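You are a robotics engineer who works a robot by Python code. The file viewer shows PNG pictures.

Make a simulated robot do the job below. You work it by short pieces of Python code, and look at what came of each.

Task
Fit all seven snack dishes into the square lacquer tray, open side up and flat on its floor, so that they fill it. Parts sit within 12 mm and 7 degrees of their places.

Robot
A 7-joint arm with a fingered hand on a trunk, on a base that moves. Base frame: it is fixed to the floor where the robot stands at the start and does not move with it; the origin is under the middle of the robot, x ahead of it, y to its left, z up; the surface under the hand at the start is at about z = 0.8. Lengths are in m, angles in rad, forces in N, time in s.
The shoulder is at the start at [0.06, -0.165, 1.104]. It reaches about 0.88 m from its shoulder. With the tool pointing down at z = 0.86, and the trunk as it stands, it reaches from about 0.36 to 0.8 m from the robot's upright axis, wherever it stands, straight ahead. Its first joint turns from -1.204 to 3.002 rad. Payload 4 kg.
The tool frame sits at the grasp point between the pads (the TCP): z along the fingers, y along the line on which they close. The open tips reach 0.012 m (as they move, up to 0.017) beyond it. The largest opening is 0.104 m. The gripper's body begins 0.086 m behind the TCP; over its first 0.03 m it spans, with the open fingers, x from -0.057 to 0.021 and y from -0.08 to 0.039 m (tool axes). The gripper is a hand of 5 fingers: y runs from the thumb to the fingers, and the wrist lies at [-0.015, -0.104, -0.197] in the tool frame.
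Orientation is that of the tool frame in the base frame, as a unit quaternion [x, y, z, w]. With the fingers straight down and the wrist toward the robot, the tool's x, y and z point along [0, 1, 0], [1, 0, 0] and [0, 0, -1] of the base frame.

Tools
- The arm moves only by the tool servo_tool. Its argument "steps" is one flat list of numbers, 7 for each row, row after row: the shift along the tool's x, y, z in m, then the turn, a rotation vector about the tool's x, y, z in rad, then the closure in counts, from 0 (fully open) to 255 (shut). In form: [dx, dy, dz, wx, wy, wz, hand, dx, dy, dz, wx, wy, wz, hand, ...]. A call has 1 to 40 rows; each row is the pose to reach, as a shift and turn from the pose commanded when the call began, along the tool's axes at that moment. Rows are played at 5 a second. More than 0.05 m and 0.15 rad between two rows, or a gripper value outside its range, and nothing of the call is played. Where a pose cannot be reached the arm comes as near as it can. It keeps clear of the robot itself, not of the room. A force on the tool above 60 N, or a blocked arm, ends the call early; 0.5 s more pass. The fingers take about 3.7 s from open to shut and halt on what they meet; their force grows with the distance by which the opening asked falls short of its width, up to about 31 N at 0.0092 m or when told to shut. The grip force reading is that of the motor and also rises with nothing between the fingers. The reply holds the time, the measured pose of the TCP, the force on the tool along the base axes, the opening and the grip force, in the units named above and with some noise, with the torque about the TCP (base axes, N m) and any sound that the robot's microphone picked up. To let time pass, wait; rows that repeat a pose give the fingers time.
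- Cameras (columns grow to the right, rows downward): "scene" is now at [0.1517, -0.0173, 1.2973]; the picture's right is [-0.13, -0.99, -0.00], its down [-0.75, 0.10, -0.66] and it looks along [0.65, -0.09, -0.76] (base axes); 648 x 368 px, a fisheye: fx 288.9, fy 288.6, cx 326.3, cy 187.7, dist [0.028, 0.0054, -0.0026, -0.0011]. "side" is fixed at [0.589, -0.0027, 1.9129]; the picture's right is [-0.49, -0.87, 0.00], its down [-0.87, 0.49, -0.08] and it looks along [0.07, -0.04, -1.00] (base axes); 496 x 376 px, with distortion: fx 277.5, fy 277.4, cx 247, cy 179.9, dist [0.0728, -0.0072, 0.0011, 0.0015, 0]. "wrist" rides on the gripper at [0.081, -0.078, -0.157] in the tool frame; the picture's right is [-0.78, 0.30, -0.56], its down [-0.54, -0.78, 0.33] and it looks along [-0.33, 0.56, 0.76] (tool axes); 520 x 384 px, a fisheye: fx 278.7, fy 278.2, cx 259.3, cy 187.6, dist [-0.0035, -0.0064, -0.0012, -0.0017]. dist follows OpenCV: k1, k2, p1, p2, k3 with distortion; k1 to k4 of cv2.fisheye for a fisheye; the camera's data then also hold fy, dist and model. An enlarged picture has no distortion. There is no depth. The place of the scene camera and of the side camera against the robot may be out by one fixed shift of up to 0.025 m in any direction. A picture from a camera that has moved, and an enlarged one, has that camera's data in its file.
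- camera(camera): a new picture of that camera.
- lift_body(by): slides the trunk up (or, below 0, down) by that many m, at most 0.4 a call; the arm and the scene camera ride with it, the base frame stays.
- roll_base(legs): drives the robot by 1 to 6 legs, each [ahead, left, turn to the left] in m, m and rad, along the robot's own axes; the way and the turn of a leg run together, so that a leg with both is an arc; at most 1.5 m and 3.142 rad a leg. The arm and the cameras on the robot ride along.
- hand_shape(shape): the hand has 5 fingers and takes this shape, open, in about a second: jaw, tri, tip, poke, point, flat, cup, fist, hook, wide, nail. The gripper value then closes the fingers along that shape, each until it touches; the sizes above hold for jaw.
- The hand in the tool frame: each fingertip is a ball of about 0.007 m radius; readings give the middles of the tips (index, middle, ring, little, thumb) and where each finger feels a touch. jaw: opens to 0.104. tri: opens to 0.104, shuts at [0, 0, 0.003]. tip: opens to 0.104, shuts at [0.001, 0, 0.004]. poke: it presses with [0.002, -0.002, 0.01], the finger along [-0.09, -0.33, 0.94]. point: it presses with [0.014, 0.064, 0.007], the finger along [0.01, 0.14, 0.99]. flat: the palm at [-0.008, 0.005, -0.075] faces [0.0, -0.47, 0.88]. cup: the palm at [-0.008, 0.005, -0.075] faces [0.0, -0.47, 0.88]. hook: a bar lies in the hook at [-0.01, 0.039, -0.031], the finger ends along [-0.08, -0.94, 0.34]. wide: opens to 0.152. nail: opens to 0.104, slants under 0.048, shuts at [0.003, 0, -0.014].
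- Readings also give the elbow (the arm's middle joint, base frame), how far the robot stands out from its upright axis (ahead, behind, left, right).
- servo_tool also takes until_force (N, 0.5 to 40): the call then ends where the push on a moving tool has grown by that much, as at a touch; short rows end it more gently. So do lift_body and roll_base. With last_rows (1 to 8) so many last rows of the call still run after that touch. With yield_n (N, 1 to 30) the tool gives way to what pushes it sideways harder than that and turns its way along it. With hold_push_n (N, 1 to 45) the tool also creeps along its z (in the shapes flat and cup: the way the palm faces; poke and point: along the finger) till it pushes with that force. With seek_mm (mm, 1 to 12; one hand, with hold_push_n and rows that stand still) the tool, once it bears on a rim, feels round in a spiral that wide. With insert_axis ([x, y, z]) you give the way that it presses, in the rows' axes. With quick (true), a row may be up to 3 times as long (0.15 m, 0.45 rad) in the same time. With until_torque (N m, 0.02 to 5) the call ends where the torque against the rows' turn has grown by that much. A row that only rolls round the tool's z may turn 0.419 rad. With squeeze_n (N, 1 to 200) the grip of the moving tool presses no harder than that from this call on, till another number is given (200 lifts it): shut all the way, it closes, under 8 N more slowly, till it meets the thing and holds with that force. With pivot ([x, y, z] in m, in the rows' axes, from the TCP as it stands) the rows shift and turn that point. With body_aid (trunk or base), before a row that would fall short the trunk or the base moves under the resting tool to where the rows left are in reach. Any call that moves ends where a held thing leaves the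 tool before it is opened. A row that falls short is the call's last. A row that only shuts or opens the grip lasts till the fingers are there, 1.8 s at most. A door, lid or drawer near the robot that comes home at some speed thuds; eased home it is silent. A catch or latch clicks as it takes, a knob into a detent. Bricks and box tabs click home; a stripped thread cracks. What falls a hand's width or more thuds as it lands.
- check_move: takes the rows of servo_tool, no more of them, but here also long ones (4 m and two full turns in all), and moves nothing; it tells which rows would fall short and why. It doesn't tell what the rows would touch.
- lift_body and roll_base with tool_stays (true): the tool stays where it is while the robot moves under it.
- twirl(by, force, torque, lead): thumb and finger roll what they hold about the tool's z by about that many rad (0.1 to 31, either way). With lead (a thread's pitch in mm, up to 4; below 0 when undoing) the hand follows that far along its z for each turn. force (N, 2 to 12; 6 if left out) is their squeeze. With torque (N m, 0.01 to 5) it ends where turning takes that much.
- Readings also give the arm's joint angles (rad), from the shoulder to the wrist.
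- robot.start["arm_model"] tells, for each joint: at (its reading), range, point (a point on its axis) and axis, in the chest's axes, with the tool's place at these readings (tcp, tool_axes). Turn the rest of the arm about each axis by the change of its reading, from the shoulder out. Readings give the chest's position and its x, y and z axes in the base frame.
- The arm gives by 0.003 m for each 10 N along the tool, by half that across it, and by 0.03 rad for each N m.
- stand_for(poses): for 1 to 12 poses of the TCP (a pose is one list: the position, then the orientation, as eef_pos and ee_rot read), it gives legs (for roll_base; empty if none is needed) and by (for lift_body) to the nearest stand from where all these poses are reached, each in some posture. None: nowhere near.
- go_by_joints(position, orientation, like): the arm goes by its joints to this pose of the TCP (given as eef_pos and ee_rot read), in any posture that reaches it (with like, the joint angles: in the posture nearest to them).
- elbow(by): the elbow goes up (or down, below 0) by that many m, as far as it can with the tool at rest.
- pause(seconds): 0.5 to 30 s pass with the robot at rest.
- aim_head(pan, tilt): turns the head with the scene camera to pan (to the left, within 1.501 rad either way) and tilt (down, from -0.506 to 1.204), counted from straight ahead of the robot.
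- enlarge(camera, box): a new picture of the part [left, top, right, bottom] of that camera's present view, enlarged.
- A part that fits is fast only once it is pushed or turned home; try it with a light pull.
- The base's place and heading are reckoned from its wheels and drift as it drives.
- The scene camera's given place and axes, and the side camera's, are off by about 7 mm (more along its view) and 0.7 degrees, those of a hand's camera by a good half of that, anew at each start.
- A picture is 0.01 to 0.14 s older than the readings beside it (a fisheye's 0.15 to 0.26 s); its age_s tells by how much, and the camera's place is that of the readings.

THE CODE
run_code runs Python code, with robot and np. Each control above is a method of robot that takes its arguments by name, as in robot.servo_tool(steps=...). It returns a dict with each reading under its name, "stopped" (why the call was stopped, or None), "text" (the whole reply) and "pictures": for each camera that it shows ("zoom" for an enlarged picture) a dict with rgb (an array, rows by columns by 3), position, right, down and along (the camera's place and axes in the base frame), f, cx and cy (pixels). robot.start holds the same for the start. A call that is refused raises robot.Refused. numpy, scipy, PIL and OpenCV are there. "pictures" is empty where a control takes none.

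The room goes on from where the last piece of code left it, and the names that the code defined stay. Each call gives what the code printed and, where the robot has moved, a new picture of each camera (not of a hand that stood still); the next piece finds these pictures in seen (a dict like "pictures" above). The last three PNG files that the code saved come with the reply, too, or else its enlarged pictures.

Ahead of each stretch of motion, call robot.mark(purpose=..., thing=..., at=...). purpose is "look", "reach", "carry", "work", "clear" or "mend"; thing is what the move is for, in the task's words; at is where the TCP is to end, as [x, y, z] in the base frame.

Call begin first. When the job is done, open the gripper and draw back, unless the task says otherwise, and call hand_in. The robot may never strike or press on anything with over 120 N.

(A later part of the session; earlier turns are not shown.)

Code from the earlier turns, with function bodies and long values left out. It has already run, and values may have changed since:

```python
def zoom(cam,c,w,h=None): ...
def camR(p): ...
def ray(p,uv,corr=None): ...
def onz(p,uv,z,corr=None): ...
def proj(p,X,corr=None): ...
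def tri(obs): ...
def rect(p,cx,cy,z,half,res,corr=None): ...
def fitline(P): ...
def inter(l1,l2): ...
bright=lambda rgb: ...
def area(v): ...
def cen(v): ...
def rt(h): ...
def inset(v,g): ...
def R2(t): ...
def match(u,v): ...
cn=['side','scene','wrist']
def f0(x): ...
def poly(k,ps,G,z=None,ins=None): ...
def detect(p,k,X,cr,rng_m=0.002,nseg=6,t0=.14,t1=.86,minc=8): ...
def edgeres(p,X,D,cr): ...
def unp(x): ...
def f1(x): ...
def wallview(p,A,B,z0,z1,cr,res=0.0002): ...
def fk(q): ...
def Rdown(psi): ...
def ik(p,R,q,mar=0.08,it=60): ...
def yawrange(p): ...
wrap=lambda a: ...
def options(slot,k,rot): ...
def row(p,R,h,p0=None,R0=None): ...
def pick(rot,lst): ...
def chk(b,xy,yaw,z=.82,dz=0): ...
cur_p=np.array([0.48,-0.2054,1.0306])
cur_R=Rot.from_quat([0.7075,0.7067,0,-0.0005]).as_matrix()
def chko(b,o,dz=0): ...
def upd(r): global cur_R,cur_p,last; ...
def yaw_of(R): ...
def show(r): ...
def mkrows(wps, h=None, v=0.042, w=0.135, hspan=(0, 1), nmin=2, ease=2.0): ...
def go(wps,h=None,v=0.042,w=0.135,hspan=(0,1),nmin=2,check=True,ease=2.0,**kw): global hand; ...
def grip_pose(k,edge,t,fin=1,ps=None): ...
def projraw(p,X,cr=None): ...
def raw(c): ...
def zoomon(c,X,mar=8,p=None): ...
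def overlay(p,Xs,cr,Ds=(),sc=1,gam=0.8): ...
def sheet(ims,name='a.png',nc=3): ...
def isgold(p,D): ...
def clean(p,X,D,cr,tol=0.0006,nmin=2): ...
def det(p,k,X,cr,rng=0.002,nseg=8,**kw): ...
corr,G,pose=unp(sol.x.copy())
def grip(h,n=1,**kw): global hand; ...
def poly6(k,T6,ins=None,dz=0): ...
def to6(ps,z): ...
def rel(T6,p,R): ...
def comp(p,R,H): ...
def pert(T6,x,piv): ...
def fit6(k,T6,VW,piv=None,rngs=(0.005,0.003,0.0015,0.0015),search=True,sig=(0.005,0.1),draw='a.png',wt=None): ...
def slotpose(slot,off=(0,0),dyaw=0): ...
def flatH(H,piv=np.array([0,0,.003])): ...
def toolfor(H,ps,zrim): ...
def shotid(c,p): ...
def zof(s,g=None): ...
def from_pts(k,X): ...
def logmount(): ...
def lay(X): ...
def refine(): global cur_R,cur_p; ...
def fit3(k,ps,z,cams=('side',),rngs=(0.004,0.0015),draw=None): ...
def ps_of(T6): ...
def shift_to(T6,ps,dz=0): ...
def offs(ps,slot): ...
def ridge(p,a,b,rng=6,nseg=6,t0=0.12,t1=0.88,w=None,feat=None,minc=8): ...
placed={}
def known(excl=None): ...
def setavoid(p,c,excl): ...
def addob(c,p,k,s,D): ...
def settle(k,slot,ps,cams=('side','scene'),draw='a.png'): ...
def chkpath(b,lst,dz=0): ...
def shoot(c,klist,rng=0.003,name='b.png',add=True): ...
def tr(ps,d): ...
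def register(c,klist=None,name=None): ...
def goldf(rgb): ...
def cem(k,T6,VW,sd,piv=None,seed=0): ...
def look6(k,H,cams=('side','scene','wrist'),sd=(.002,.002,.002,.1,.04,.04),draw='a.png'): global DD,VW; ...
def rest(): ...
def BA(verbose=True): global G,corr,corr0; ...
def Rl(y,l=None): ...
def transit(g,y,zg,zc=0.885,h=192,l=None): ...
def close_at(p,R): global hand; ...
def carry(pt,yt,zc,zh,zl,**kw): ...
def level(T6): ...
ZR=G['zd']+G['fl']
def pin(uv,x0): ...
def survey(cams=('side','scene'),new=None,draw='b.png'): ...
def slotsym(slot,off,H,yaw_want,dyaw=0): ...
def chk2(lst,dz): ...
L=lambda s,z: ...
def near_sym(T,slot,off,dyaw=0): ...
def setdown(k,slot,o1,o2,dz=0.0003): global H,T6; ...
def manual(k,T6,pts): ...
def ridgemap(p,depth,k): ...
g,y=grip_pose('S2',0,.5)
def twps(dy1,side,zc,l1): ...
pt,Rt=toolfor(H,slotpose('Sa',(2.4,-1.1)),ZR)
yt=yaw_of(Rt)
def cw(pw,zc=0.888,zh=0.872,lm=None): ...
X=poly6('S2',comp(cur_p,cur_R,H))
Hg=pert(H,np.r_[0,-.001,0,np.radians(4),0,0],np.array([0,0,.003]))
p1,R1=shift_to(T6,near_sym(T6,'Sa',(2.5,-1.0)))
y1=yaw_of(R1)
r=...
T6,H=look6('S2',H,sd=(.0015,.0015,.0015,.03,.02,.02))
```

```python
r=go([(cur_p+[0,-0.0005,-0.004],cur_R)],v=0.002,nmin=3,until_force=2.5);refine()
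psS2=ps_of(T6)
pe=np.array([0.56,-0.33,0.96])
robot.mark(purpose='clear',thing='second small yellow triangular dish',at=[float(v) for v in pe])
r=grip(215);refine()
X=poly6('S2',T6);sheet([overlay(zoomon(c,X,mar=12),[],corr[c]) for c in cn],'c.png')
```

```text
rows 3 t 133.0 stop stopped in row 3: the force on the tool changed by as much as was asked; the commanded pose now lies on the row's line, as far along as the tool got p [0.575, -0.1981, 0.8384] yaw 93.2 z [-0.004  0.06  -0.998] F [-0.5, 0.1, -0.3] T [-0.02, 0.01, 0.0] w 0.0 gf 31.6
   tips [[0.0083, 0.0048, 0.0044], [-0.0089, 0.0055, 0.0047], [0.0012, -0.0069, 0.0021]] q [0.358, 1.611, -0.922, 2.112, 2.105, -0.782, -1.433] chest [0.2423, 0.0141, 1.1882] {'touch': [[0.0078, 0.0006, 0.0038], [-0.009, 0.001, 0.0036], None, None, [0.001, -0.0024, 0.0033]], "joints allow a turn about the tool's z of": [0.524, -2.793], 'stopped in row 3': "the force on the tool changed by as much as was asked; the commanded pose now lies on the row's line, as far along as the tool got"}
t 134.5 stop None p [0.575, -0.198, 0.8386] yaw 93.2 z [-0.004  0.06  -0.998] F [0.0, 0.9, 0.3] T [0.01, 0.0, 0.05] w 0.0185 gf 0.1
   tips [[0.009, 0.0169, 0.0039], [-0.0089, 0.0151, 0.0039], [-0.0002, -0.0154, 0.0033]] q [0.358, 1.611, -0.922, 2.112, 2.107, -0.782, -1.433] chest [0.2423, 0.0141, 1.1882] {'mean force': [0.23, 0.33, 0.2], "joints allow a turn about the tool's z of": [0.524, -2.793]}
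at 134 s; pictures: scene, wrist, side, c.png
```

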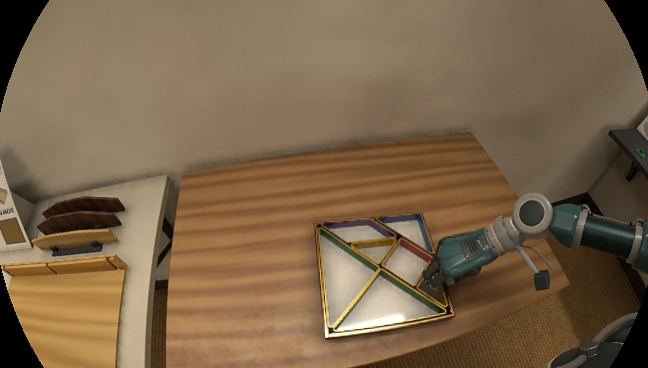

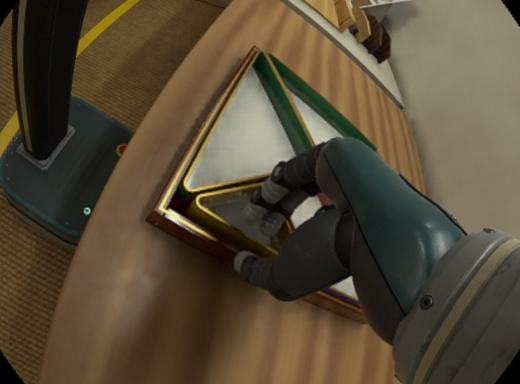

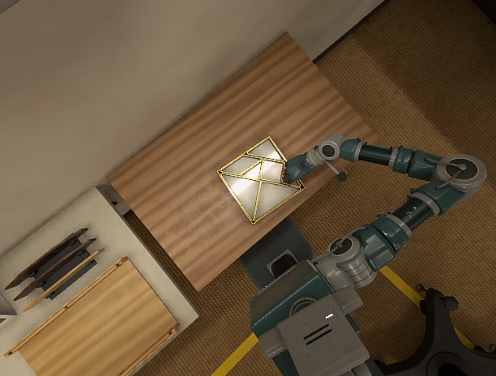

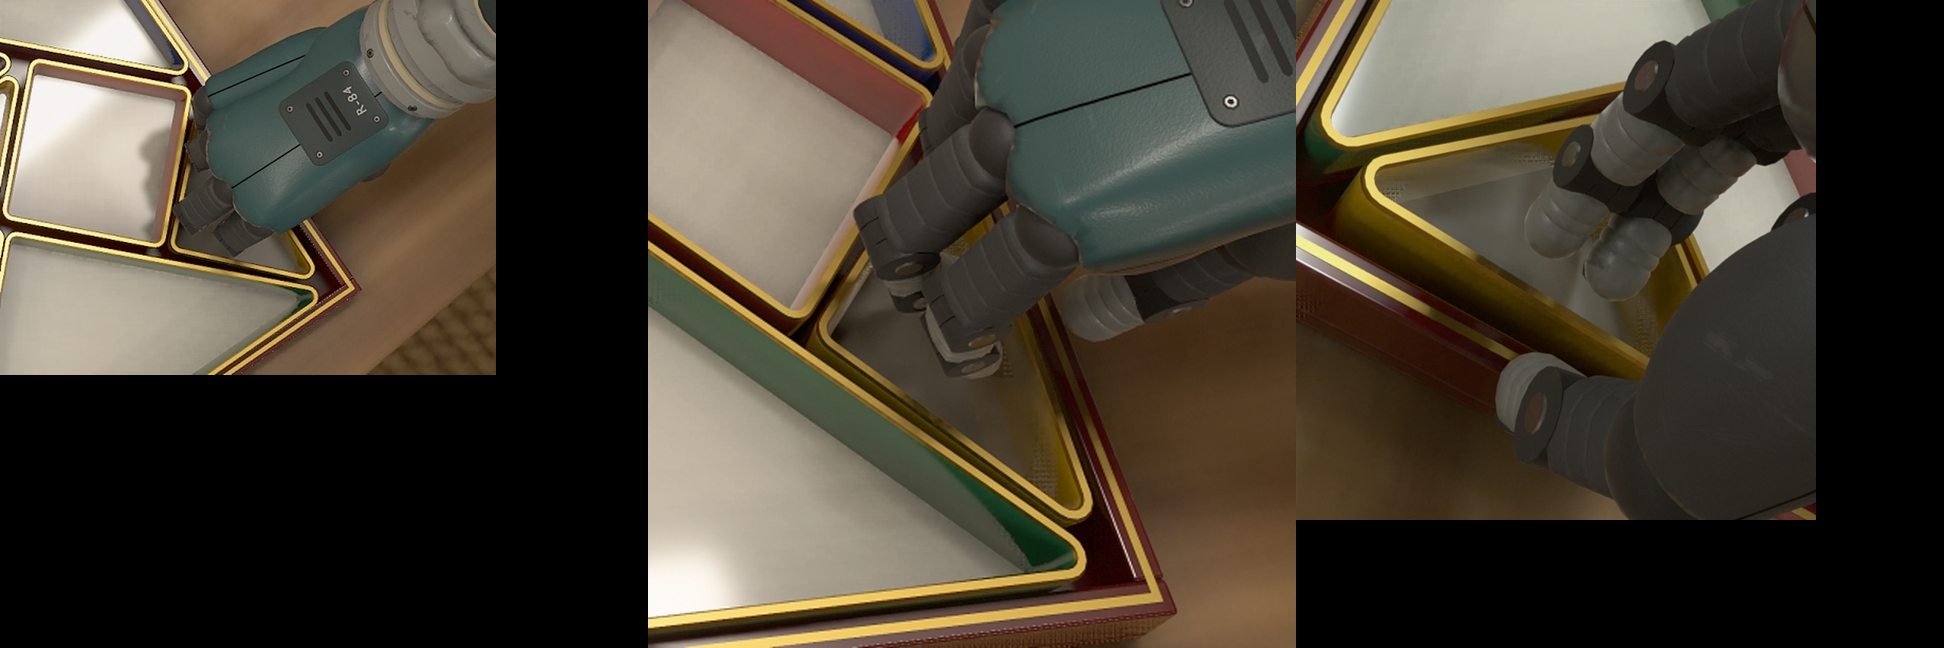

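```python
r=go([(cur_p+[0,0,0.04],cur_R),(pe,cur_R)],h=0,v=0.018,hspan=(.25,.9))
refine();print(r['gripper_width'])
survey(new=('S2','Sa',psS2),draw=None)
for k,sl in placed.items():
    z=ZR;V_={c:setavoid(zoomon(c,poly(k,pose[k],G,z=z),mar=6),c,k) for c in ('side','scene')}
    T,_=fit6(k,to6(pose[k],z),V_,piv=np.r_[pose[k][:2],z],search=False,rngs=(.0015,.0012),draw=None);print('   ',k,offs(ps_of(T),sl))
X=poly('tray',pose['tray'],G);sheet([overlay(zoomon(c,X,mar=8),[],corr[c]) for c in cn])
```

```text
rows 15 t 138.5 stop None p [0.5587, -0.3285, 0.9616] yaw 93.2 z [-0.002  0.06  -0.998] F [-0.5, 0.1, 0.4] T [-0.03, 0.01, 0.02] w 0.098 gf 0.1
   tips [[0.009, 0.0543, 0.0036], [-0.0082, 0.0592, 0.0045], [0.0004, -0.0595, 0.0005]] q [0.602, 2.004, -1.035, 1.97, 2.553, -1.157, -1.836] chest [0.2418, 0.0137, 1.1882] {"joints allow a turn about the tool's z of": [1.745, -1.396]}
0.098
reg scene [-0.2 -0.4  0.3 -0.5  0.2  0.3] 203 0.13
tray {'side': 37, 'scene': 28} 0.17 [0.17 0.11 0.01]
L1 {'side': 28, 'scene': 30} 0.13 [ 2.01  2.54 -0.12]
L2 {'side': 29, 'scene': 30} 0.07 [2.39 2.26 0.15]
M {'side': 30, 'scene': 13} 0.13 [-1.98 -1.49  0.02]
P {'side': 40, 'scene': 30} 0.13 [ 2.36 -1.61 -0.03]
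S1 {'side': 30, 'scene': 30} 0.05 [ 5.29 -2.69 -0.17]
Q {'side': 40, 'scene': 40} 0.07 [ 3.23 -3.09 -0.16]
S2 {'side': 30, 'scene': 30} 0.06 [ 2.98 -1.71 -1.59]
fit {'side': (28, 0.14), 'scene': (30, 0.08)} c [0.6134 0.0006 0.8342] yaw -175.20 tilt 1.5 bottom z [0.809  0.8092 0.8062]
    L1 [ 1.99  2.38 -0.07]
fit {'side': (29, 0.1), 'scene': (30, 0.05)} c [ 0.5411 -0.085   0.8336] yaw -84.98 tilt 0.4 bottom z [0.807  0.8079 0.808 ]
    L2 [2.36 2.2  0.14]
fit {'side': (30, 0.04), 'scene': (13, 0.04)} c [ 0.7104 -0.1549  0.8332] yaw -130.11 tilt 0.6 bottom z [0.8075 0.8075 0.8067]
    M [-2.24 -1.61  0.01]
fit {'side': (40, 0.13), 'scene': (30, 0.1)} c [ 0.7108 -0.0405  0.8337] yaw -85.16 tilt 0.5 bottom z [0.8074 0.8078 0.808  0.8077]
    P [ 2.41 -1.78 -0.03]
fit {'side': (30, 0.04), 'scene': (30, 0.02)} c [ 0.6644 -0.0715  0.8345] yaw 94.75 tilt 0.5 bottom z [0.8082 0.8086 0.8088]
    S1 [ 5.35 -2.6  -0.13]
fit {'side': (40, 0.06), 'scene': (40, 0.04)} c [ 0.6306 -0.1363  0.8341] yaw -130.23 tilt 0.3 bottom z [0.8084 0.8081 0.8078 0.8081]
    Q [ 3.21 -3.11 -0.11]
fit {'side': (30, 0.04), 'scene': (30, 0.05)} c [ 0.5731 -0.1813  0.8343] yaw 3.22 tilt 0.3 bottom z [0.8085 0.808  0.8084]
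    S2 [ 3.03 -1.67 -1.66]
at 147 s; pictures: scene, wrist, side, a.png
```

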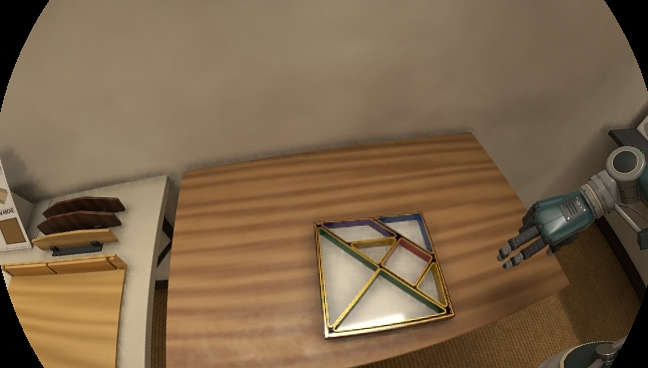

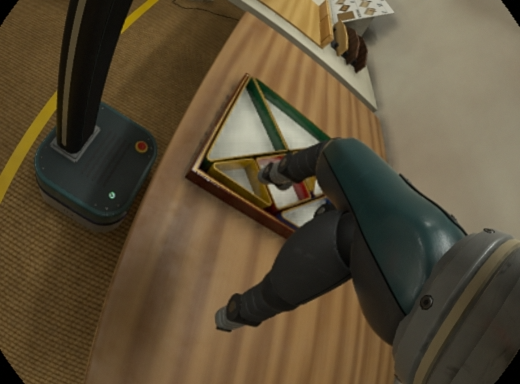

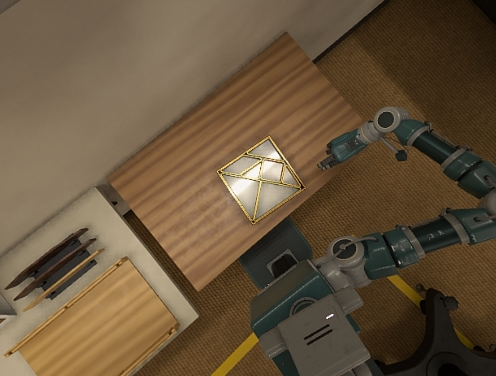

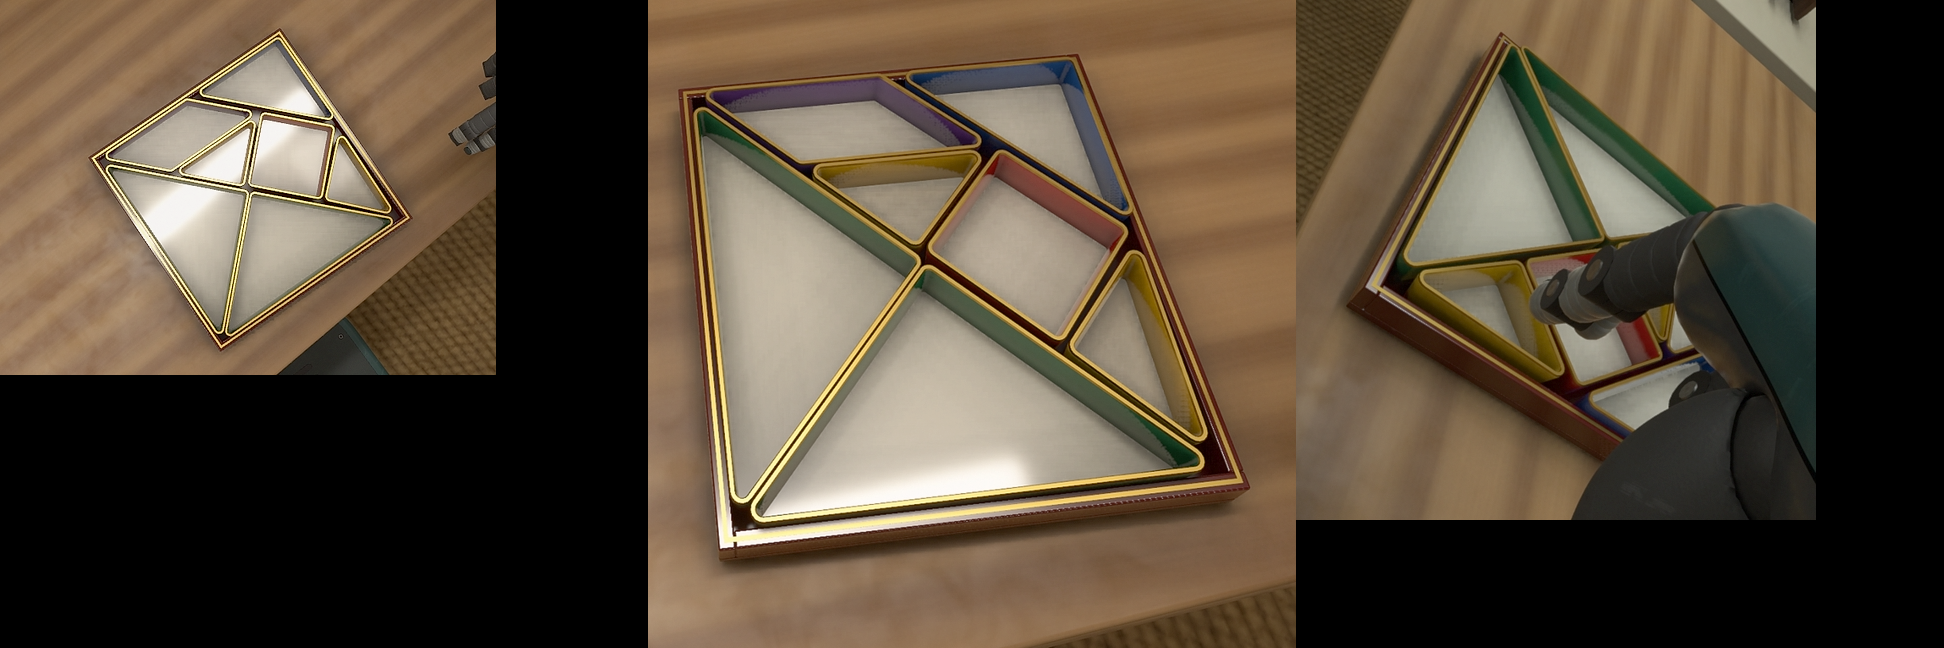

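Request:
hand_in()

```text
Handed in.
```

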